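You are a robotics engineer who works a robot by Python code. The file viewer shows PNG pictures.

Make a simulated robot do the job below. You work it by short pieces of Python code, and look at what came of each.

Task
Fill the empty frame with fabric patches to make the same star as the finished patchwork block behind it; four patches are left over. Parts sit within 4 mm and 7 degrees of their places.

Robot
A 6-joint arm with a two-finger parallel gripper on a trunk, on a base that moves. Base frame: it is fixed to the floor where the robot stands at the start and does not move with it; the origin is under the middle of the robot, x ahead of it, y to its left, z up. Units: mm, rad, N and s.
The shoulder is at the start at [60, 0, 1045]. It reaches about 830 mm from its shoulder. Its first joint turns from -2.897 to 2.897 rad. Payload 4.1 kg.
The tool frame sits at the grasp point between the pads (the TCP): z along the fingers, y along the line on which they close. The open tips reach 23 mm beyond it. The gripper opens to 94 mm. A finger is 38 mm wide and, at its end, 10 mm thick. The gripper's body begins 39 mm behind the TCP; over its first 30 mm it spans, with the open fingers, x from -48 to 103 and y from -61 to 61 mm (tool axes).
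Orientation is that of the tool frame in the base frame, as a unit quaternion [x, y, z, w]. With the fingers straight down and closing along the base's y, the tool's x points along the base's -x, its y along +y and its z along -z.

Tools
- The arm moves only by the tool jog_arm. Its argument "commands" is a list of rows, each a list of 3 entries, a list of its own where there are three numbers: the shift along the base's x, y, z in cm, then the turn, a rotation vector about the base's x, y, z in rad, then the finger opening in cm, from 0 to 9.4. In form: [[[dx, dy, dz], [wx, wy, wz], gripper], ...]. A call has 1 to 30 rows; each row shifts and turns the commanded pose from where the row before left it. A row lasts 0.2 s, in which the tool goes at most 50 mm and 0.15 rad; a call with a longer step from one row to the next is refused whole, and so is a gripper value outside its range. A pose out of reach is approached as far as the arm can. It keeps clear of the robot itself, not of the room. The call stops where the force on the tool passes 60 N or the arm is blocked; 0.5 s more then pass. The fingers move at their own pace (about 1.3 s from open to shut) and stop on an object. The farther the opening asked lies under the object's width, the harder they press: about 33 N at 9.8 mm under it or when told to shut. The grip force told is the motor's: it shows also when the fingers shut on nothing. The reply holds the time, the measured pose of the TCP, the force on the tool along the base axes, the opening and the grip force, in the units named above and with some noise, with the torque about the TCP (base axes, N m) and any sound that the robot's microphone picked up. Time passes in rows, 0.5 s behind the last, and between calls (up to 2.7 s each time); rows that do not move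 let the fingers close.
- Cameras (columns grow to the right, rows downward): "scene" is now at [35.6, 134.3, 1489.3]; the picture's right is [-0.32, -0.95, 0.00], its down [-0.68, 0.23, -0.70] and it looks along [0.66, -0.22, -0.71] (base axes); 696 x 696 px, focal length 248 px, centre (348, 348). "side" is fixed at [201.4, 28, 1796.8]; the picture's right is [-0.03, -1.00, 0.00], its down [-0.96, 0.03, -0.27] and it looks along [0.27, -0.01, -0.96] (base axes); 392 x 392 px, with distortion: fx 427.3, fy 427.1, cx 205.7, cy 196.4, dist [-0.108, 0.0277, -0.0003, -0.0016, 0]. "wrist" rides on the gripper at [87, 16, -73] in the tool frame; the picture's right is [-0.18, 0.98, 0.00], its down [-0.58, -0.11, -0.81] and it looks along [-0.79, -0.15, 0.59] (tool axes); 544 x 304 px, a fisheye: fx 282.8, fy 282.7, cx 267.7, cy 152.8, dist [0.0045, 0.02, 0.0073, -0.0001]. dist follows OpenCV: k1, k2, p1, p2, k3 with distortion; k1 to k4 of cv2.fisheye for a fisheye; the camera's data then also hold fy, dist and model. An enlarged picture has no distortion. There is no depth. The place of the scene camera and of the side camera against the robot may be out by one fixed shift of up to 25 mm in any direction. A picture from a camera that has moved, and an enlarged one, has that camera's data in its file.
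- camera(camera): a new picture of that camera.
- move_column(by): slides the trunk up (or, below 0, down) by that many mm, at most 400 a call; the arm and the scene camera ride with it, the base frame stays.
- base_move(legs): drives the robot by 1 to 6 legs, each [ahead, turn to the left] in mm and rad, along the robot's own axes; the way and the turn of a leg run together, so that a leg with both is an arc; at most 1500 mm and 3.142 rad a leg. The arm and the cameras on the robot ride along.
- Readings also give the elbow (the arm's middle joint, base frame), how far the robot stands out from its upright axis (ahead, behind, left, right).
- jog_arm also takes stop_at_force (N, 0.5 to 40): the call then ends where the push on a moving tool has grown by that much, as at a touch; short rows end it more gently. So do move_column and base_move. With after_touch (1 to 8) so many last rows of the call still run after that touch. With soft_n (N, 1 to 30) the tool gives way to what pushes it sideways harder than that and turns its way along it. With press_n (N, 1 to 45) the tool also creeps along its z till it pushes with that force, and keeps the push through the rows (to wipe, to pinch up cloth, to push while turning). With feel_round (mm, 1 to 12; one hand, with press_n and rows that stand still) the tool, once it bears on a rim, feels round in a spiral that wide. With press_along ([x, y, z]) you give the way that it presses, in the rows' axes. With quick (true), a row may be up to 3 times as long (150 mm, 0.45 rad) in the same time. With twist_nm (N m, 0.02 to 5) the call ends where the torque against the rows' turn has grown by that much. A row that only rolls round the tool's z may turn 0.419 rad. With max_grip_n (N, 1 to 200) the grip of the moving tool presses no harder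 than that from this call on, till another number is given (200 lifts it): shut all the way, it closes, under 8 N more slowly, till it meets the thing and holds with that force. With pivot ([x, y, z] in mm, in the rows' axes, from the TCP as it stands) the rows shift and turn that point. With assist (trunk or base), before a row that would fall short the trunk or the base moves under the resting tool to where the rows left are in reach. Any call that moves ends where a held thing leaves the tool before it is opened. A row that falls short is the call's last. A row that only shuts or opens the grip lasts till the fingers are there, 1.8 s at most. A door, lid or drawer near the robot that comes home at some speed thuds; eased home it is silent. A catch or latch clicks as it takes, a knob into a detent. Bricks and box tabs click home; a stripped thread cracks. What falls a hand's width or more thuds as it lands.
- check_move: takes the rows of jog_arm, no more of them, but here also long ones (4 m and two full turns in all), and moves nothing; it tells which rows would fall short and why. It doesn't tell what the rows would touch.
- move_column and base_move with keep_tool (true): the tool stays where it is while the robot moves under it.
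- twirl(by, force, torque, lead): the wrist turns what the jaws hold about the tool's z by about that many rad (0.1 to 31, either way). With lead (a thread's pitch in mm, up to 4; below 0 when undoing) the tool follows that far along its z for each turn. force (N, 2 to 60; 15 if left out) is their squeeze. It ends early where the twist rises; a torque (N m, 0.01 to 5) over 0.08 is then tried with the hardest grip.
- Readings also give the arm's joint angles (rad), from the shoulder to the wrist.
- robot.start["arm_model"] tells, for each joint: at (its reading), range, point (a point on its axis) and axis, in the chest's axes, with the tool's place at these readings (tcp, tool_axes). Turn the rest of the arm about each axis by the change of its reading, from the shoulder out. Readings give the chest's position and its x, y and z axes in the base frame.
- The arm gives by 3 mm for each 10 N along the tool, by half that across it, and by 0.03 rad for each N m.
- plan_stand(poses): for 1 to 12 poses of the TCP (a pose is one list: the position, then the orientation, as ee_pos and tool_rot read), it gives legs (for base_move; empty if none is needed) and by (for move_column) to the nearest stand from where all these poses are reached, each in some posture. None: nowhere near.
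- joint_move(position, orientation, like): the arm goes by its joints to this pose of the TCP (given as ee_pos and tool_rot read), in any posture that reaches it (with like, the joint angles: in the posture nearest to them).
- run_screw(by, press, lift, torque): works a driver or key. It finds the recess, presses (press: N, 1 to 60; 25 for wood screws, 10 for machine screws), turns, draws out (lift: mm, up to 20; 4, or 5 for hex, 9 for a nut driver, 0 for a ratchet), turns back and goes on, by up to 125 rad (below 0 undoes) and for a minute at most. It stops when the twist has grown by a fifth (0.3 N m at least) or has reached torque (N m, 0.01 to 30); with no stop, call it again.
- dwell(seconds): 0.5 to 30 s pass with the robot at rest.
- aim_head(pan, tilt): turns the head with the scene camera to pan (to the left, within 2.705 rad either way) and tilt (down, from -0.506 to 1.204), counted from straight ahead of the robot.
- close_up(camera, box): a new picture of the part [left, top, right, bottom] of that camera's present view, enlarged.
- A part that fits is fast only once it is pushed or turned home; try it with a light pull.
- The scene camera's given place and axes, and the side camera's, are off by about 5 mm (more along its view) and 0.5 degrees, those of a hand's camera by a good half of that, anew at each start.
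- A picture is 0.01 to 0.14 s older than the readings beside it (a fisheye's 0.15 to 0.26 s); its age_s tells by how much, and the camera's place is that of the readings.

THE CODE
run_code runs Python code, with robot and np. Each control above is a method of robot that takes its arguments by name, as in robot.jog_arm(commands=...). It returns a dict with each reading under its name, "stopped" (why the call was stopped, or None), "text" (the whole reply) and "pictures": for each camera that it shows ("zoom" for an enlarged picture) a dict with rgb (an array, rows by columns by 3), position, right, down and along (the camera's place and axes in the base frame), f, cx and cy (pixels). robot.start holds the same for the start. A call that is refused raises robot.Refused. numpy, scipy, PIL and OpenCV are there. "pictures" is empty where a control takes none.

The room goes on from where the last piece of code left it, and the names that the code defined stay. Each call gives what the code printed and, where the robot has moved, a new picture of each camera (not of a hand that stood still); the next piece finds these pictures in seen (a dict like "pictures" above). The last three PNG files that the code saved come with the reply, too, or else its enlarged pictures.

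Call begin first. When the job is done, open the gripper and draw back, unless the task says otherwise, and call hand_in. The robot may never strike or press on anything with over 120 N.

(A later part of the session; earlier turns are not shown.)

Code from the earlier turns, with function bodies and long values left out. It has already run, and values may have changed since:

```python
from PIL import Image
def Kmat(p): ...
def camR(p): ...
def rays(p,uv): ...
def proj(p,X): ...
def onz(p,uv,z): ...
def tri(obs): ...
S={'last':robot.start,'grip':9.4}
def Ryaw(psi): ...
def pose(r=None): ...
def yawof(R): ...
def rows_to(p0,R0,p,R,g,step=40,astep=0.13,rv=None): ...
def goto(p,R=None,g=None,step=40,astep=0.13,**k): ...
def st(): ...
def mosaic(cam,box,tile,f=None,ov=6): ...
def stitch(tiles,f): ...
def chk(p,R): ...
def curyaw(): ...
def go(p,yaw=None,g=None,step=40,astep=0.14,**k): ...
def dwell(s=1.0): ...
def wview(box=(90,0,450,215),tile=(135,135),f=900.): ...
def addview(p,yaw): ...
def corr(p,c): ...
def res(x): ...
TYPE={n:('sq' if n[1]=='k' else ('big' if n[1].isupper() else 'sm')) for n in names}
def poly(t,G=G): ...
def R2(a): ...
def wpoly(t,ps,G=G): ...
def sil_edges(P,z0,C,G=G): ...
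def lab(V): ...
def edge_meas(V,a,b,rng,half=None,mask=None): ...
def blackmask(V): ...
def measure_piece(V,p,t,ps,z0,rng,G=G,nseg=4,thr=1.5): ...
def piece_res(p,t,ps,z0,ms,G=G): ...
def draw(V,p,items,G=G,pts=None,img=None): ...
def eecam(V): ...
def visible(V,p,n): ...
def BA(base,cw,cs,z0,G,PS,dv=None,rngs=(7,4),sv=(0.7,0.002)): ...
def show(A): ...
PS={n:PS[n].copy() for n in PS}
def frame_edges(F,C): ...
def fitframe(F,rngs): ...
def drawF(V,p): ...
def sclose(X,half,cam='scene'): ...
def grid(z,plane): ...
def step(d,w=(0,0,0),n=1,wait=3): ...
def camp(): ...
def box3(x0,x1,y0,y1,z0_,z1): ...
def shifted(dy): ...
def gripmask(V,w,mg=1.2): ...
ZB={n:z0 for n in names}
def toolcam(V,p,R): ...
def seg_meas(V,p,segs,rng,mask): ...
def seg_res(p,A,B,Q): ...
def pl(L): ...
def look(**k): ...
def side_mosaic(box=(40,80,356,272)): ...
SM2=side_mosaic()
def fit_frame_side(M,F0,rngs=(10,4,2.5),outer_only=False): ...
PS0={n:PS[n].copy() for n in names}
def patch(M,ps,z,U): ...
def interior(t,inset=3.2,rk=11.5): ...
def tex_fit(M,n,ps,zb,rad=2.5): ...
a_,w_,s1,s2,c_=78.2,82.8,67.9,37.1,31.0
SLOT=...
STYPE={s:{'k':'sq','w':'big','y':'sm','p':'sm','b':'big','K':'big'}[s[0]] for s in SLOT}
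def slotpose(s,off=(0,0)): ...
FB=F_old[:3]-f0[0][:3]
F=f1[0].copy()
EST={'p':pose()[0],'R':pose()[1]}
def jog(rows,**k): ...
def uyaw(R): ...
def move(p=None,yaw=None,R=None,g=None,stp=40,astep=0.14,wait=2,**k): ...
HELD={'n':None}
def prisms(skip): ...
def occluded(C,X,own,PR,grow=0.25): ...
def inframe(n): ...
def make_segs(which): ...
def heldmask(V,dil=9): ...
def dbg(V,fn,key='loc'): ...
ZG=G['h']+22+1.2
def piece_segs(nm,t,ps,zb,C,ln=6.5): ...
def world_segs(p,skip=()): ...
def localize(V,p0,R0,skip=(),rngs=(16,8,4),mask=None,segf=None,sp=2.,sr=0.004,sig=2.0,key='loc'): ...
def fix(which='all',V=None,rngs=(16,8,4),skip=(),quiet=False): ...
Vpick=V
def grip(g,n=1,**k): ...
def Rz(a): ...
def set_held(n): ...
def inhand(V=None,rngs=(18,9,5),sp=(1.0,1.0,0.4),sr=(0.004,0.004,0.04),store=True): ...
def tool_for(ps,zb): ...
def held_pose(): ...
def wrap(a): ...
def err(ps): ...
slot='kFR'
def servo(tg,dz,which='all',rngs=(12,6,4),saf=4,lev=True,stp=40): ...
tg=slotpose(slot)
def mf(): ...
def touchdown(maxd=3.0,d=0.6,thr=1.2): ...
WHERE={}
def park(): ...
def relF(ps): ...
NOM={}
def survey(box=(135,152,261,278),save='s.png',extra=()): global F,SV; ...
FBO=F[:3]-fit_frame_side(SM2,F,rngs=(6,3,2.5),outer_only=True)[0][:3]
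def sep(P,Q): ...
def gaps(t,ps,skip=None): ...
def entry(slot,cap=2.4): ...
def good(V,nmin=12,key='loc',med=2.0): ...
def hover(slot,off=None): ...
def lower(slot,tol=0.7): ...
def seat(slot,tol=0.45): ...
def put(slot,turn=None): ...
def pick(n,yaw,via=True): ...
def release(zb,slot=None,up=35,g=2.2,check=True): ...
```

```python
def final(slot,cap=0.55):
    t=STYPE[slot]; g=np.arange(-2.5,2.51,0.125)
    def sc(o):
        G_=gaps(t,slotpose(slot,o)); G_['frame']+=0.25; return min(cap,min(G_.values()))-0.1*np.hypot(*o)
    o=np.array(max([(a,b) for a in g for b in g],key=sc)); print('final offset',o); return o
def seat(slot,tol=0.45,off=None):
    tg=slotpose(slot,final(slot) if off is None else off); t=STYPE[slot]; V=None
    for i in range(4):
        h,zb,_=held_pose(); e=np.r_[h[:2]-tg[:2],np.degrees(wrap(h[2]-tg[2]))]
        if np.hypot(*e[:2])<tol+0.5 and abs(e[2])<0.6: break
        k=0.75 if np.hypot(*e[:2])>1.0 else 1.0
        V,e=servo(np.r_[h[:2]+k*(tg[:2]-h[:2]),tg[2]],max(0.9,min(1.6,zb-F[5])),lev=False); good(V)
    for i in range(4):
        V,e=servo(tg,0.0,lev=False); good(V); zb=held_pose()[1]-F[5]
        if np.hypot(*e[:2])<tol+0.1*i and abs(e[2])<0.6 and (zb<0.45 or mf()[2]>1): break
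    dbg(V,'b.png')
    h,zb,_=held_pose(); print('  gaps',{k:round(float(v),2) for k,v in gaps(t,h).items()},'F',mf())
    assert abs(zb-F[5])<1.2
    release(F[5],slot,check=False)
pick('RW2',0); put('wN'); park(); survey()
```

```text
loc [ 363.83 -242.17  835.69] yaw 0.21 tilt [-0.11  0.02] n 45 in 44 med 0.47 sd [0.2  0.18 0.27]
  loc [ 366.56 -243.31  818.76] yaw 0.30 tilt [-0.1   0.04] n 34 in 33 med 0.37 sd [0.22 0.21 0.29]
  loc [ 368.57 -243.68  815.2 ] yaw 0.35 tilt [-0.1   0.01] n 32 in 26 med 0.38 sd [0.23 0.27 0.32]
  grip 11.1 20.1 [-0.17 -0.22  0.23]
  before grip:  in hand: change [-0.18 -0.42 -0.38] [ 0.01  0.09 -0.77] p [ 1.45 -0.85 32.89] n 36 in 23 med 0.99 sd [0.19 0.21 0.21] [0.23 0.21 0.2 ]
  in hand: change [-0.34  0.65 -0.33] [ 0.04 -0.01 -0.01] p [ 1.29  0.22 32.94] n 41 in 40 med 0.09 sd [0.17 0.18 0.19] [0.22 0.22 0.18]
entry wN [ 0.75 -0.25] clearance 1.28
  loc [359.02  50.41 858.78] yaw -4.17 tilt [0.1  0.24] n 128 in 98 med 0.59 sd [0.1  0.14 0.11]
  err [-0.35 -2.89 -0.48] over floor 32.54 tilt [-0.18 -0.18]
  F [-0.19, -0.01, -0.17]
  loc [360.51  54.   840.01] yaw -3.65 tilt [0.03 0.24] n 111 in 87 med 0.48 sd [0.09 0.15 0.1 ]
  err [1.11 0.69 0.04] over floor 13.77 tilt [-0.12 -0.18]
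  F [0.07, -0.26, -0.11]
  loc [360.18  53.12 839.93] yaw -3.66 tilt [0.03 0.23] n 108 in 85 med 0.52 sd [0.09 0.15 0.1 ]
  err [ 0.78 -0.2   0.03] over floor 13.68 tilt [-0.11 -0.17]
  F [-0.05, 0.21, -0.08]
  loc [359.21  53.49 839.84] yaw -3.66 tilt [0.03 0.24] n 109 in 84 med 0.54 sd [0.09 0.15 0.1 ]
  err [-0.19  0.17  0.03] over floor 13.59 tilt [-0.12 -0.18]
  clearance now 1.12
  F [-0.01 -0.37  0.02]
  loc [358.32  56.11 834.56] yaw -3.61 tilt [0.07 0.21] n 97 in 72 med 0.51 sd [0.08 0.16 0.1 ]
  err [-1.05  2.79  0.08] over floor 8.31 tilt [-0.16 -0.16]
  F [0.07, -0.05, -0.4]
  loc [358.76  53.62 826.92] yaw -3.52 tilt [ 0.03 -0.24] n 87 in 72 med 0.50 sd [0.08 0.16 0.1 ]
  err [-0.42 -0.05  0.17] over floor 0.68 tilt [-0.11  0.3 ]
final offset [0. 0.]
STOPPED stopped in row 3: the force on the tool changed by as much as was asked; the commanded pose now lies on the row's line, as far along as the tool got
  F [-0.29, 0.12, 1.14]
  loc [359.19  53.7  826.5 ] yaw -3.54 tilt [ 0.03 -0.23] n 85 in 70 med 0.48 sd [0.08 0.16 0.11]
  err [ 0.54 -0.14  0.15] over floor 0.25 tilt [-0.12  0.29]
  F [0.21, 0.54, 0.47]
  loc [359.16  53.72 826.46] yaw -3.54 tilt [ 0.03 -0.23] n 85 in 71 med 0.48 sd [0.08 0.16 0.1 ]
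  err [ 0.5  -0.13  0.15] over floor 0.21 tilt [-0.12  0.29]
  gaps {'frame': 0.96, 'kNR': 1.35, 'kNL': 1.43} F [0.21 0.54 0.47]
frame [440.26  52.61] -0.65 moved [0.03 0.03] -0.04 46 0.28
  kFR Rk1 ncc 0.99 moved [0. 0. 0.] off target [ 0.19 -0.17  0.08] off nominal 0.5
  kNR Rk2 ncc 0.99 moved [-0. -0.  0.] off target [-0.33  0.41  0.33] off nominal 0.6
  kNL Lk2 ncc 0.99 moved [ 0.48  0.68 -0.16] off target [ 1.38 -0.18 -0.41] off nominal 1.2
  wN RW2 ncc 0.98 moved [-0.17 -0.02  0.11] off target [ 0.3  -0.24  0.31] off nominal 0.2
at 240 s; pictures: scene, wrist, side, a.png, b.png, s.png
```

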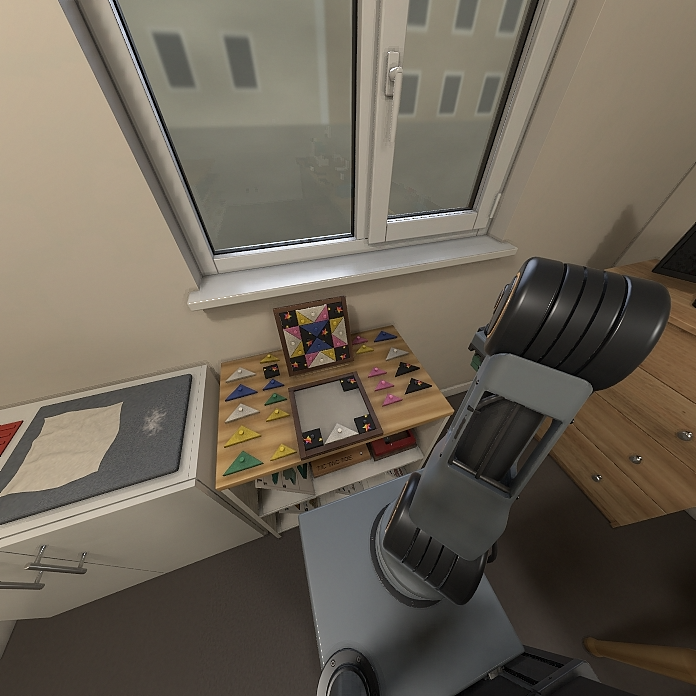

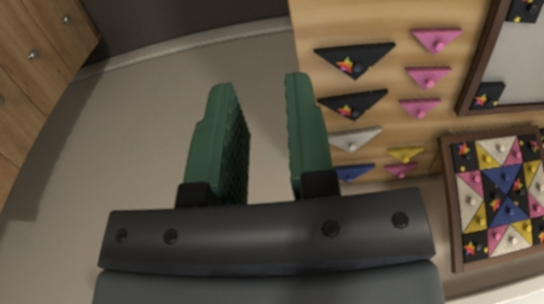

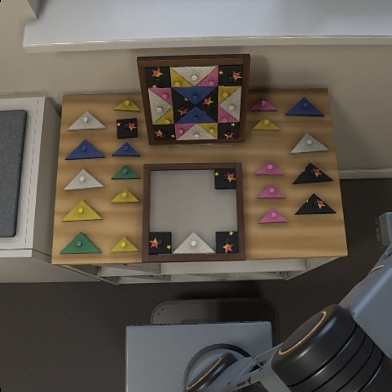

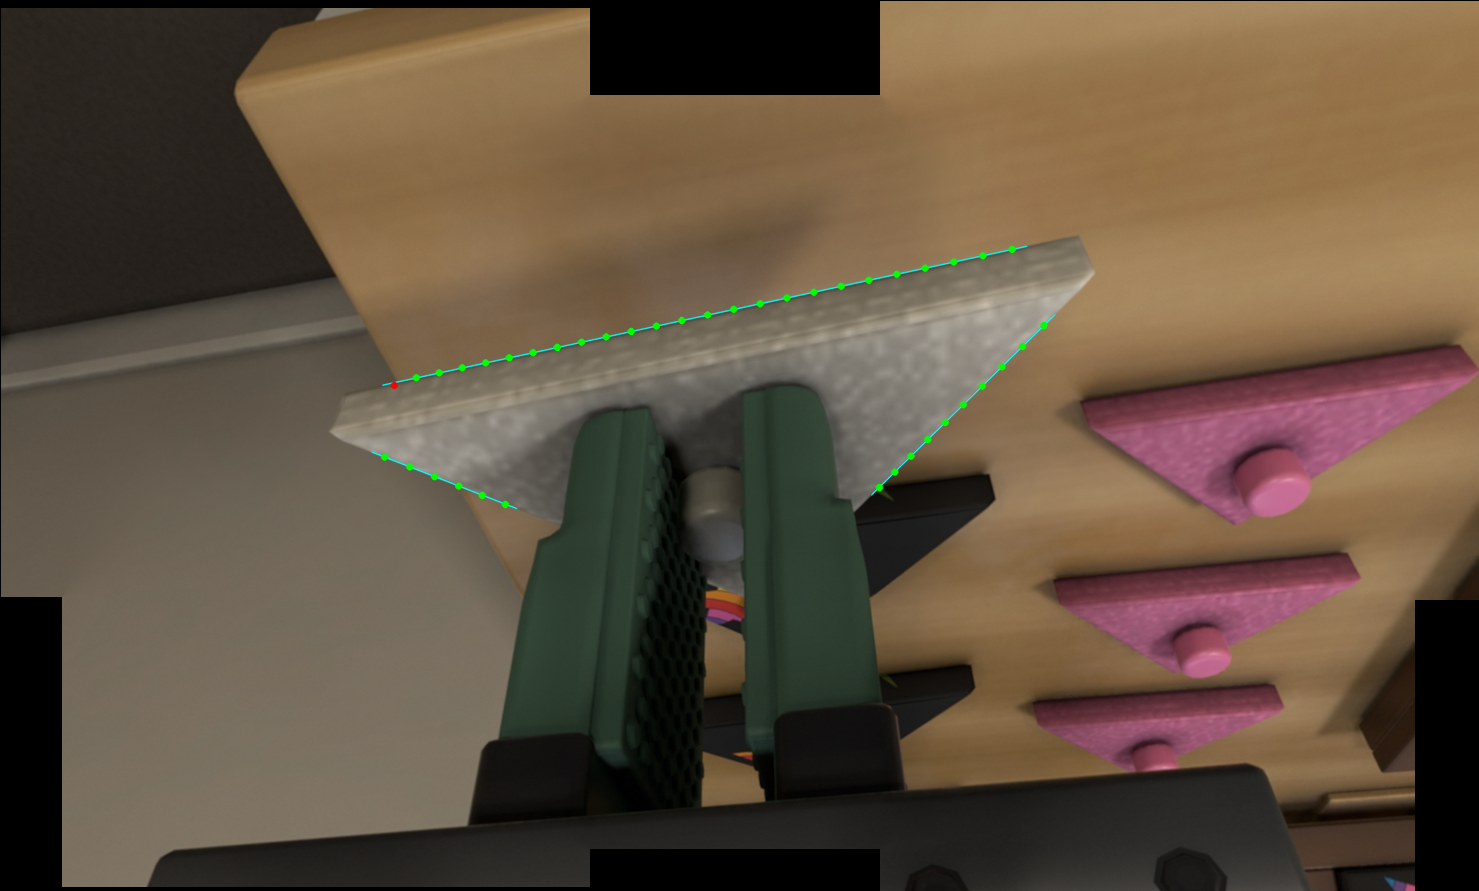

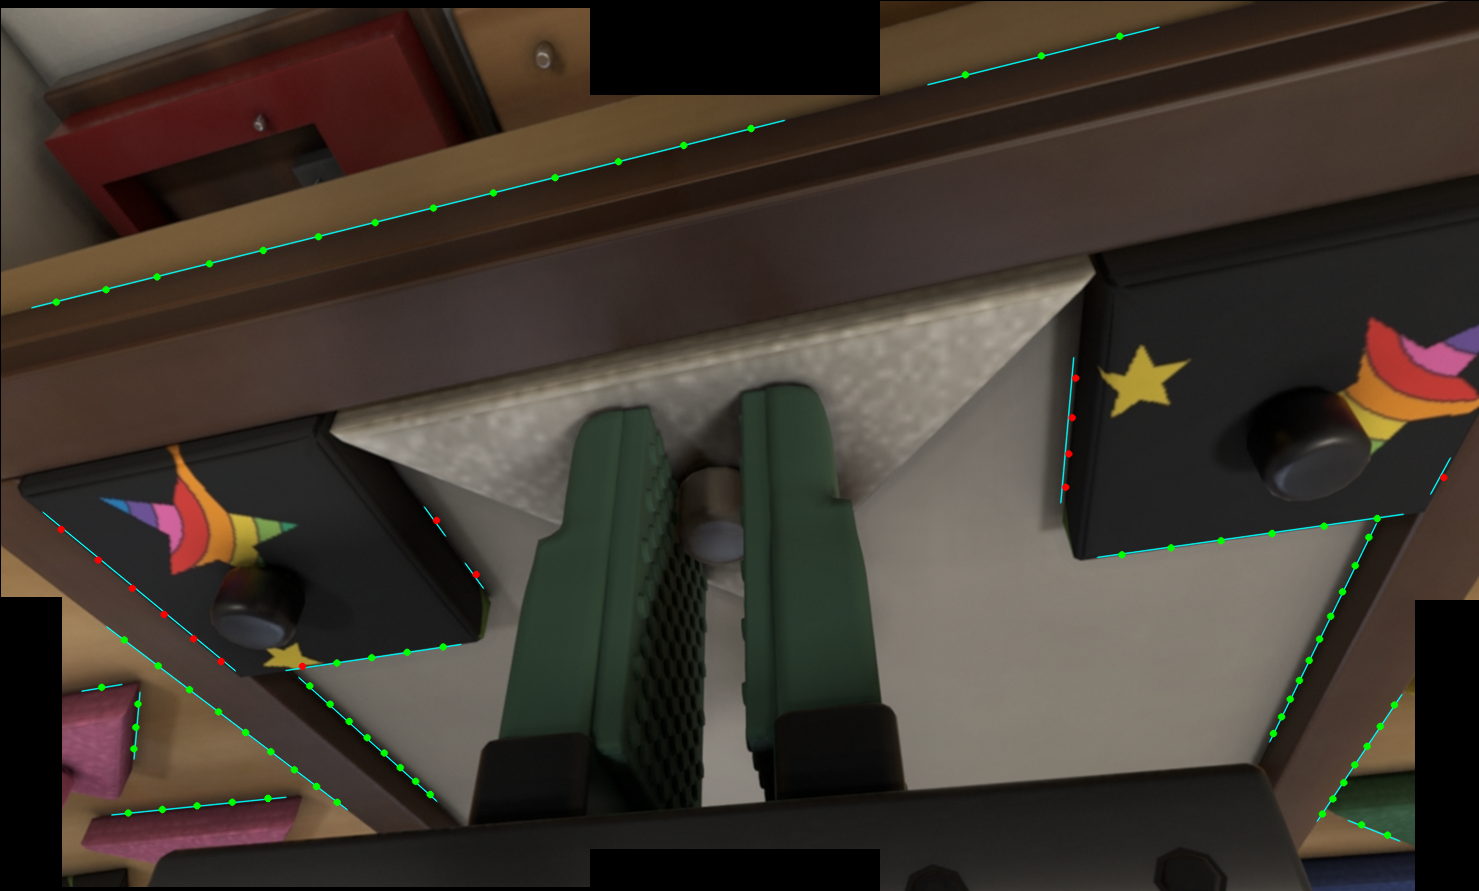

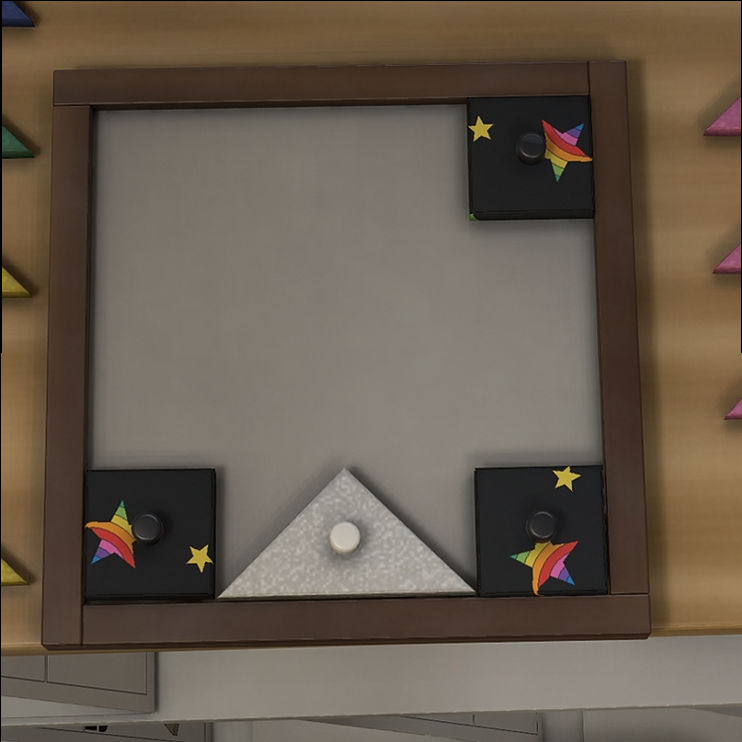

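```python
CMD={'p':np.zeros(3)}; LOG=[]
_jog=jog
def jog(rows,**k):
    for row in rows: CMD['p']=CMD['p']+10*np.array(row[0])
    return _jog(rows,**k)
move([420,0,900],0,wait=0); move([400,50,862],0,wait=5)
V=fix('all',rngs=(25,12,6,4)); CMD['p']=EST['p'].copy()
def trial(d,**k):
    move(EST['p']+d,**k); V=fix('all',rngs=(18,8,4),quiet=True); r=S['last']
    print(d,'true-cmd',EST['p']-CMD['p'],'read-true',pose()[0]-EST['p'],r['joint angles'],r['robot x, y, heading'],r['chest position'])
for i in range(4): trial([0,0,-4.],wait=3,stp=3,stop_at_force=3)
for i in range(4): trial([0,0,4.],wait=3,stp=3)
for i in range(6): trial([0,0,-1.5],wait=3,stp=3)
for i in range(6): trial([0,0,-0.7],wait=3,stp=3)
for i in range(3): trial([0,0,0],wait=3,stp=3)
```

```text
est [400.  50. 862.] read [402.1  49.4 861.4] yaw -0.00 [-0.34 -0.11]
  loc [400.06  49.87 860.53] yaw -0.05 tilt [-0.28 -0.13] n 134 in 124 med 0.25 sd [0.1  0.11 0.09]
[0, 0, -4.0] true-cmd [0.01 0.05 0.26] read-true [ 0.03 -0.32  1.11] [-0.143, 0.412, 0.0, 2.251, -0.002, 0.483, 0.147] [0.4, -3.1, -0.002] [-0.4, -0.1, 1045.9]
[0, 0, -4.0] true-cmd [0.02 0.15 0.66] read-true [ 1.12 -0.02  0.21] [-0.145, 0.422, 0.0, 2.251, -0.002, 0.473, 0.147] [0.4, -3.1, -0.002] [-0.4, -0.1, 1045.9]
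[0, 0, -4.0] true-cmd [-0.03  0.28  1.06] read-true [0.77 0.15 1.11] [-0.145, 0.433, 0.0, 2.25, -0.002, 0.464, 0.147] [0.4, -3.1, -0.002] [-0.4, -0.1, 1045.9]
[0, 0, -4.0] true-cmd [-0.31  0.35  1.03] read-true [ 1.65 -1.22 -0.96] [-0.145, 0.445, 0.0, 2.25, -0.002, 0.452, 0.148] [0.4, -3.1, -0.002] [-0.4, -0.1, 1045.9]
[0, 0, 4.0] true-cmd [-0.14  0.51  1.71] read-true [ 1.28  0.03 -0.04] [-0.145, 0.431, 0.0, 2.251, -0.002, 0.464, 0.148] [0.4, -3.1, -0.002] [-0.4, -0.1, 1045.9]
[0, 0, 4.0] true-cmd [-0.13  0.61  1.24] read-true [ 0.57 -0.28  1.23] [-0.145, 0.421, 0.0, 2.251, -0.002, 0.475, 0.148] [0.4, -3.1, -0.002] [-0.4, -0.1, 1045.9]
[0, 0, 4.0] true-cmd [ 0.58 -0.07  1.04] read-true [ 0.46 -0.8   0.93] [-0.143, 0.41, 0.0, 2.25, -0.002, 0.487, 0.147] [0.4, -3.1, -0.002] [-0.4, -0.1, 1045.9]
[0, 0, 4.0] true-cmd [0.07 0.29 2.28] read-true [ 0.07 -1.36 -0.11] [-0.145, 0.394, 0.0, 2.253, -0.002, 0.501, 0.148] [0.4, -3.1, -0.002] [-0.4, -0.1, 1045.9]
[0, 0, -1.5] true-cmd [-0.13  0.41  2.57] read-true [ 0.17 -1.27  0.9 ] [-0.145, 0.396, 0.0, 2.253, 0.0, 0.497, 0.148] [0.4, -3.1, -0.002] [-0.4, -0.1, 1045.9]
[0, 0, -1.5] true-cmd [ 0.44 -0.78  1.91] read-true [ 1.2  -0.09  0.46] [-0.141, 0.403, 0.0, 2.25, -0.002, 0.492, 0.145] [0.4, -3.1, -0.002] [-0.4, -0.1, 1045.9]
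[0, 0, -1.5] true-cmd [ 0.41 -0.71  1.73] read-true [ 0.43 -0.56 -0.56] [-0.141, 0.408, 0.0, 2.251, -0.002, 0.487, 0.145] [0.4, -3.1, -0.002] [-0.4, -0.1, 1045.9]
[0, 0, -1.5] true-cmd [0.69 0.28 2.17] read-true [ 1.05 -1.14  0.3 ] [-0.145, 0.414, 0.0, 2.25, -0.002, 0.485, 0.147] [0.4, -3.1, -0.002] [-0.4, -0.1, 1045.9]
[0, 0, -1.5] true-cmd [0.68 0.34 1.61] read-true [ 0.46 -0.11  0.46] [-0.145, 0.419, 0.0, 2.248, -0.002, 0.478, 0.147] [0.4, -3.1, -0.002] [-0.4, -0.1, 1045.9]
[0, 0, -1.5] true-cmd [0.66 0.4  2.03] read-true [ 0.68 -0.67  0.14] [-0.145, 0.422, 0.0, 2.248, -0.002, 0.476, 0.147] [0.4, -3.1, -0.002] [-0.4, -0.1, 1045.9]
[0, 0, -0.7] true-cmd [0.05 0.65 1.96] read-true [ 0.99 -0.72  0.61] [-0.145, 0.422, 0.0, 2.25, -0.002, 0.473, 0.148] [0.4, -3.1, -0.002] [-0.4, -0.1, 1045.9]
[0, 0, -0.7] true-cmd [0.17 0.69 1.69] read-true [ 1.17 -0.25  0.58] [-0.145, 0.426, 0.0, 2.25, -0.002, 0.469, 0.148] [0.4, -3.1, -0.002] [-0.4, -0.1, 1045.9]
[0, 0, -0.7] true-cmd [0.18 0.73 1.21] read-true [1.66 0.21 0.95] [-0.147, 0.429, 0.0, 2.25, -0.002, 0.468, 0.148] [0.4, -3.1, -0.002] [-0.4, -0.1, 1045.9]
[0, 0, -0.7] true-cmd [0.17 0.74 2.05] read-true [1.67 0.2  0.82] [-0.145, 0.429, 0.0, 2.25, -0.002, 0.468, 0.148] [0.4, -3.1, -0.002] [-0.4, -0.1, 1045.9]
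[0, 0, -0.7] true-cmd [0.12 0.78 1.61] read-true [ 0.62 -0.45  1.06] [-0.147, 0.433, 0.0, 2.25, -0.002, 0.464, 0.148] [0.4, -3.1, -0.002] [-0.4, -0.1, 1045.9]
[0, 0, -0.7] true-cmd [0.07 0.84 1.27] read-true [ 1.97 -0.1   0.9 ] [-0.147, 0.436, 0.0, 2.25, -0.002, 0.461, 0.148] [0.4, -3.1, -0.002] [-0.4, -0.1, 1045.9]
[0, 0, 0] true-cmd [0.12 0.85 1.34] read-true [ 1.92 -0.22  0.83] [-0.147, 0.436, 0.0, 2.25, -0.002, 0.461, 0.148] [0.4, -3.1, -0.002] [-0.4, -0.1, 1045.9]
[0, 0, 0] true-cmd [0.12 0.84 1.34] read-true [ 1.92 -0.2   0.83] [-0.147, 0.436, 0.0, 2.25, -0.002, 0.461, 0.148] [0.4, -3.1, -0.002] [-0.4, -0.1, 1045.9]
[0, 0, 0] true-cmd [0.12 0.85 1.33] read-true [ 1.92 -0.22  0.84] [-0.147, 0.436, 0.0, 2.25, -0.002, 0.461, 0.148] [0.4, -3.1, -0.002] [-0.4, -0.1, 1045.9]
at 267 s; pictures: scene, wrist, side, 932_zoom.png, 933_zoom.png, 934_zoom.png
```

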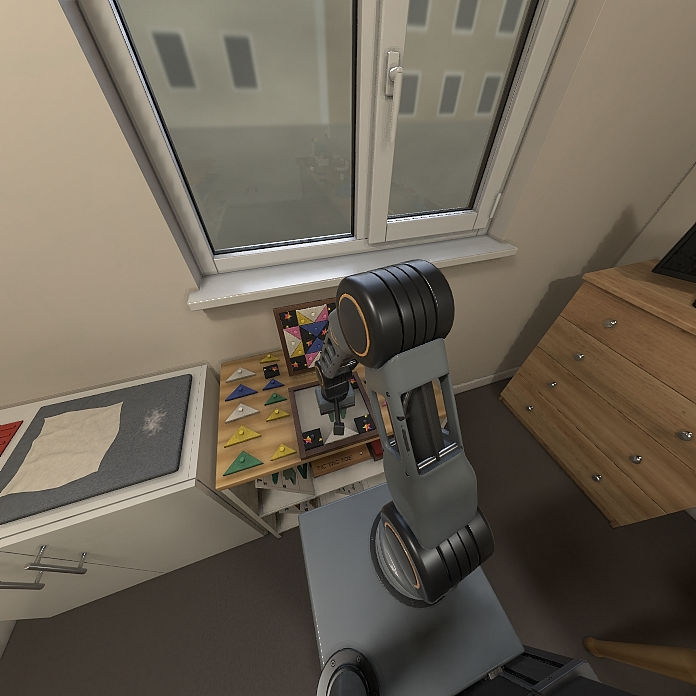

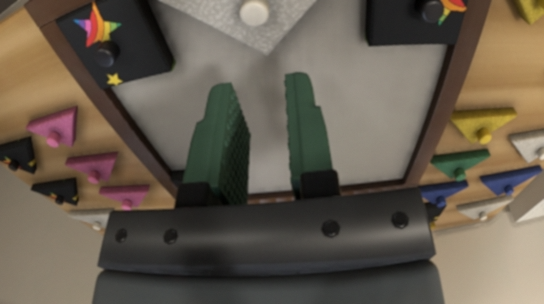

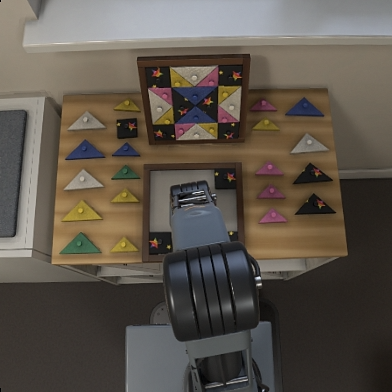

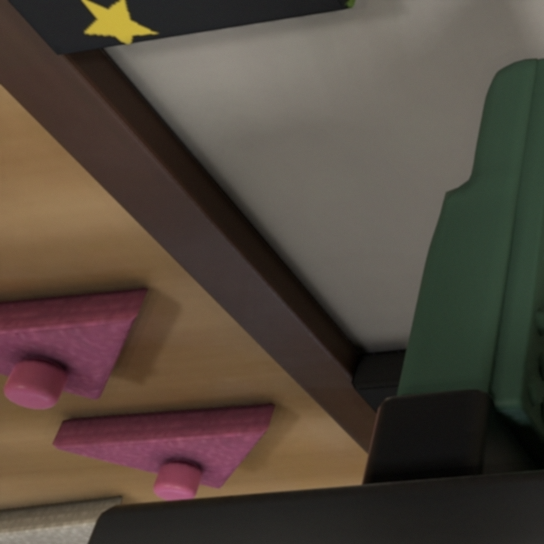

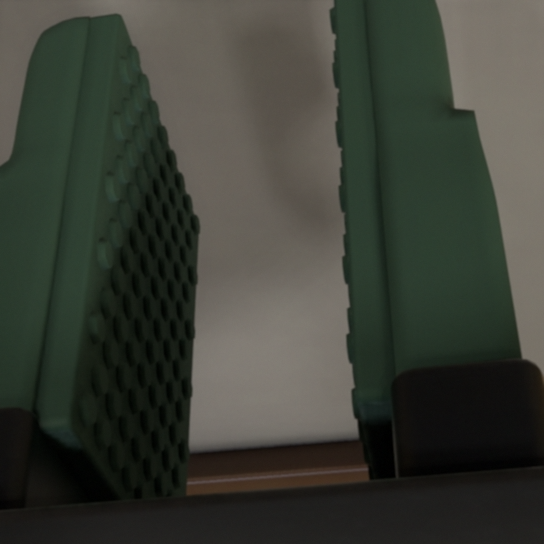

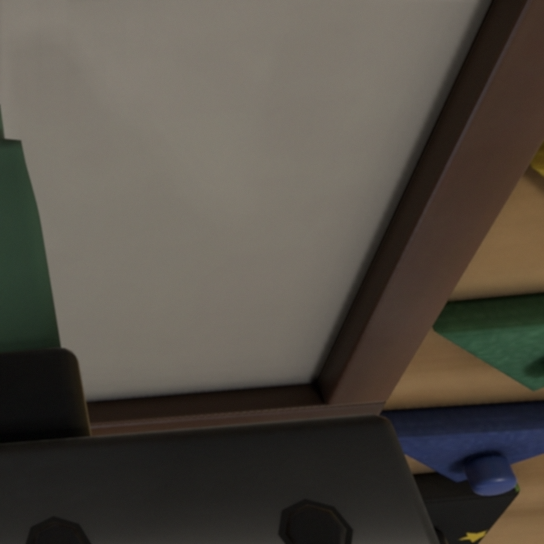

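```python
move(EST['p']+[0,0,40],wait=0)
pick('Rp4',0); put('pN'); park(); survey()
move([430,50,960],0,wait=0)
pick('Ly3',0); put('yN'); park(); survey()
```

```text
loc [ 424.28 -138.29  834.16] yaw -0.10 tilt [ 0.22 -0.03] n 90 in 84 med 0.32 sd [0.11 0.11 0.13]
  loc [ 421.84 -138.03  820.2 ] yaw -0.10 tilt [ 0.24 -0.02] n 63 in 56 med 0.52 sd [0.15 0.14 0.17]
  loc [ 422.44 -139.31  815.59] yaw -0.08 tilt [ 0.24 -0.02] n 72 in 59 med 0.54 sd [0.13 0.12 0.15]
  grip 11.1 16.8 [0.03 0.02 0.21]
  before grip:  in hand: change [-0.11  0.29  0.07] [ 0.   -0.   -0.06] p [-0.38 -0.9  33.73] n 21 in 21 med 0.09 sd [0.26 0.24 0.33] [0.23 0.23 0.26]
  in hand: change [-0.21  1.53  0.08] [ 0.03  0.02 -0.07] p [-0.48  0.34 33.74] n 23 in 23 med 0.10 sd [0.25 0.22 0.29] [0.23 0.23 0.26]
entry pN [ 4.25 -2.  ] clearance 2.38
  loc [373.72  89.35 860.29] yaw 43.10 tilt [-0.19  0.21] n 97 in 81 med 0.55 sd [0.1  0.14 0.13]
  err [-2.92  1.03 -0.26] over floor 33.24 tilt [ 0.34 -0.05]
  F [-0.18, -0.3, -0.17]
  loc [377.69  88.05 839.71] yaw 43.56 tilt [0.28 0.1 ] n 75 in 61 med 0.52 sd [0.12 0.14 0.12]
  err [ 1.32 -0.33  0.2 ] over floor 12.67 tilt [-0.12  0.07]
  clearance now 2.65
  F [-0.24 -0.07  0.1 ]
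  loc [378.26  86.95 835.72] yaw 43.56 tilt [0.27 0.09] n 71 in 59 med 0.52 sd [0.1  0.14 0.11]
  err [ 1.89 -1.43  0.2 ] over floor 8.68 tilt [-0.11  0.07]
  F [0.2, 0.37, 0.06]
  loc [374.82  89.02 829.07] yaw 43.57 tilt [0.24 0.09] n 56 in 45 med 0.37 sd [0.09 0.12 0.11]
  err [-0.3   0.02  0.21] over floor 2.03 tilt [-0.08  0.08]
final offset [ 0.   -0.25]
  F [0.23, 0.16, -0.1]
  loc [372.98  89.64 829.07] yaw 43.12 tilt [0.22 0.09] n 58 in 47 med 0.40 sd [0.09 0.13 0.11]
  err [ 0.14 -0.26 -0.24] over floor 2.03 tilt [-0.06  0.08]
  F [-0.47, 0.18, 0.0]
  loc [371.96  89.86 828.98] yaw 43.60 tilt [0.29 0.14] n 57 in 45 med 0.35 sd [0.09 0.15 0.12]
  err [-0.17 -0.29  0.23] over floor 1.94 tilt [-0.13  0.02]
  F [-0.42, -0.21, 0.97]
  loc [372.24  91.15 827.15] yaw 43.12 tilt [0.21 0.01] n 54 in 39 med 0.48 sd [0.09 0.14 0.12]
  err [ 0.06  0.91 -0.24] over floor 0.11 tilt [-0.05  0.16]
  F [0.26, -0.37, 0.39]
  loc [372.99  90.09 827.27] yaw 43.71 tilt [ 0.05 -0.1 ] n 61 in 41 med 0.47 sd [0.09 0.12 0.11]
  err [ 0.72 -0.2   0.35] over floor 0.23 tilt [0.11 0.27]
  F [0.62, -0.5, 2.72]
  loc [371.8   90.26 827.14] yaw 43.13 tilt [0.2  0.09] n 56 in 42 med 0.41 sd [0.09 0.13 0.11]
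  err [-0.38  0.07 -0.24] over floor 0.10 tilt [-0.04  0.07]
  gaps {'frame': 0.59, 'kNL': 0.63, 'wN': 0.36} F [ 0.62 -0.5   2.72]
frame [440.35  52.62] -0.63 moved [0.09 0.01] 0.03 50 0.32
  kFR Rk1 ncc 0.99 moved [-0.01  0.01 -0.01] off target [ 0.05 -0.22  0.04] off nominal 0.5
  kNR Rk2 ncc 0.99 moved [-0.01  0.02  0.  ] off target [-0.47  0.45  0.3 ] off nominal 0.7
  kNL Lk2 ncc 0.99 moved [-0.06  0.57  0.22] off target [ 1.27  0.41 -0.22] off nominal 1.2
  wN RW2 ncc 0.98 moved [-0.97 -0.21 -0.29] off target [-0.76 -0.43 -0.01] off nominal 1.2
  pN Rp4 ncc 0.97 moved [-0.6   0.13 -0.04] off target [-1.05 -0.04 -0.31] off nominal 1.7
  loc [361.26 217.06 833.49] yaw -0.11 tilt [0.   0.26] n 71 in 61 med 0.62 sd [0.14 0.12 0.18]
  loc [362.08 218.45 818.38] yaw -0.09 tilt [-0.12 -0.22] n 53 in 38 med 1.13 sd [0.16 0.12 0.19]
  loc [361.81 217.59 816.27] yaw -0.09 tilt [-0.12 -0.22] n 51 in 33 med 1.06 sd [0.17 0.13 0.19]
  grip 11.1 16.7 [ 0.18  0.06 -0.03]
  before grip:  in hand: change [-0.51 -0.02  0.28] [-0.02  0.01  0.07] p [-0.68 -0.18 34.62] n 22 in 20 med 0.26 sd [0.27 0.25 0.33] [0.23 0.22 0.25]
  in hand: change [-0.23  0.65  0.05] [0.01 0.01 0.17] p [-0.4   0.49 34.39] n 24 in 24 med 0.11 sd [0.24 0.22 0.28] [0.23 0.23 0.26]
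entry yN [4.   2.25] clearance 2.41
  loc [377.43  18.   862.73] yaw -45.98 tilt [-0.4 -0.1] n 64 in 53 med 0.64 sd [0.11 0.22 0.2 ]
  err [ 1.19 -1.12  0.13] over floor 35.04 tilt [0.16 0.05]
  F [0.33, 0.06, 0.07]
  loc [376.39  19.85 841.8 ] yaw -45.97 tilt [-0.01 -0.38] n 47 in 36 med 0.83 sd [0.09 0.28 0.22]
  err [0.39 0.55 0.14] over floor 14.11 tilt [-0.24  0.33]
  clearance now 2.33
  F [0.13 0.23 0.15]
  loc [376.66  19.34 834.37] yaw -45.95 tilt [ 0.02 -0.36] n 43 in 23 med 0.97 sd [0.08 0.19 0.17]
  err [0.67 0.05 0.16] over floor 6.68 tilt [-0.27  0.31]
  F [0.04, 0.19, -0.31]
  loc [374.57  18.77 829.23] yaw -45.96 tilt [-0.   -0.38] n 36 in 24 med 0.87 sd [0.08 0.17 0.18]
  err [-0.22  0.13  0.15] over floor 1.54 tilt [-0.24  0.33]
final offset [0.  0.5]
  F [-0.07, -0.12, 0.0]
  loc [373.18  17.77 829.39] yaw -46.38 tilt [ 0.05 -0.27] n 36 in 24 med 0.77 sd [0.08 0.16 0.18]
  err [ 0.58 -0.05 -0.27] over floor 1.70 tilt [-0.29  0.22]
  F [1.85, -0.48, 0.3]
  loc [372.79  17.74 829.25] yaw -46.37 tilt [ 0.16 -0.32] n 37 in 25 med 0.73 sd [0.08 0.16 0.18]
  err [ 0.6   0.13 -0.26] over floor 1.56 tilt [-0.4   0.27]
  F [1.57, -0.62, 0.22]
  loc [370.92  17.54 828.65] yaw -46.04 tilt [ 0.26 -0.34] n 27 in 22 med 0.35 sd [0.25 0.24 0.27]
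  err [-0.9  -0.03  0.07] over floor 0.96 tilt [-0.51  0.29]
  F [0.66, -0.33, 2.24]
  loc [370.68  17.49 827.88] yaw -45.89 tilt [ 0.06 -0.24] n 25 in 20 med 0.41 sd [0.26 0.25 0.28]
  err [-1.26 -0.02  0.22] over floor 0.19 tilt [-0.31  0.19]
  F [-1.27, -0.91, 3.34]
  loc [372.51  17.04 826.52] yaw -45.85 tilt [-0.1  -0.25] n 31 in 25 med 0.73 sd [0.08 0.16 0.18]
  err [ 0.47 -0.47  0.26] over floor -1.17 tilt [-0.15  0.2 ]
  F [0.38, -0.25, 0.03]
  loc [372.48  17.01 827.86] yaw -46.37 tilt [ 0.05 -0.27] n 35 in 21 med 0.89 sd [0.08 0.16 0.19]
  err [ 0.53 -0.52 -0.26] over floor 0.17 tilt [-0.3   0.22]
  gaps {'frame': 1.38, 'kNR': 0.08, 'wN': 1.52, 'pN': 3.73} F [ 0.38 -0.25  0.03]
frame [440.2   52.65] -0.66 moved [-0.15  0.03] -0.03 48 0.33
  kFR Rk1 ncc 0.99 moved [-0.01  0.   -0.  ] off target [ 0.23 -0.21  0.07] off nominal 0.6
  kNR Rk2 ncc 0.99 moved [-0.01  0.   -0.  ] off target [-0.29  0.38  0.33] off nominal 0.5
  kNL Lk2 ncc 0.99 moved [-0.    0.01 -0.  ] off target [ 1.37  0.35 -0.19] off nominal 1.3
  wN RW2 ncc 0.98 moved [-0.47  1.13 -0.01] off target [-1.09  0.63  0.01] off nominal 1.6
  pN Rp4 ncc 0.97 moved [0.06 0.15 0.24] off target [-0.86  0.05 -0.04] off nominal 1.6
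  yN Ly3 ncc 0.97 moved [-0.78  2.06 -0.16] off target [-0.1   1.98 -0.4 ] off nominal 1.8
at 328 s; pictures: scene, wrist, side, a.png, b.png, s.png
```

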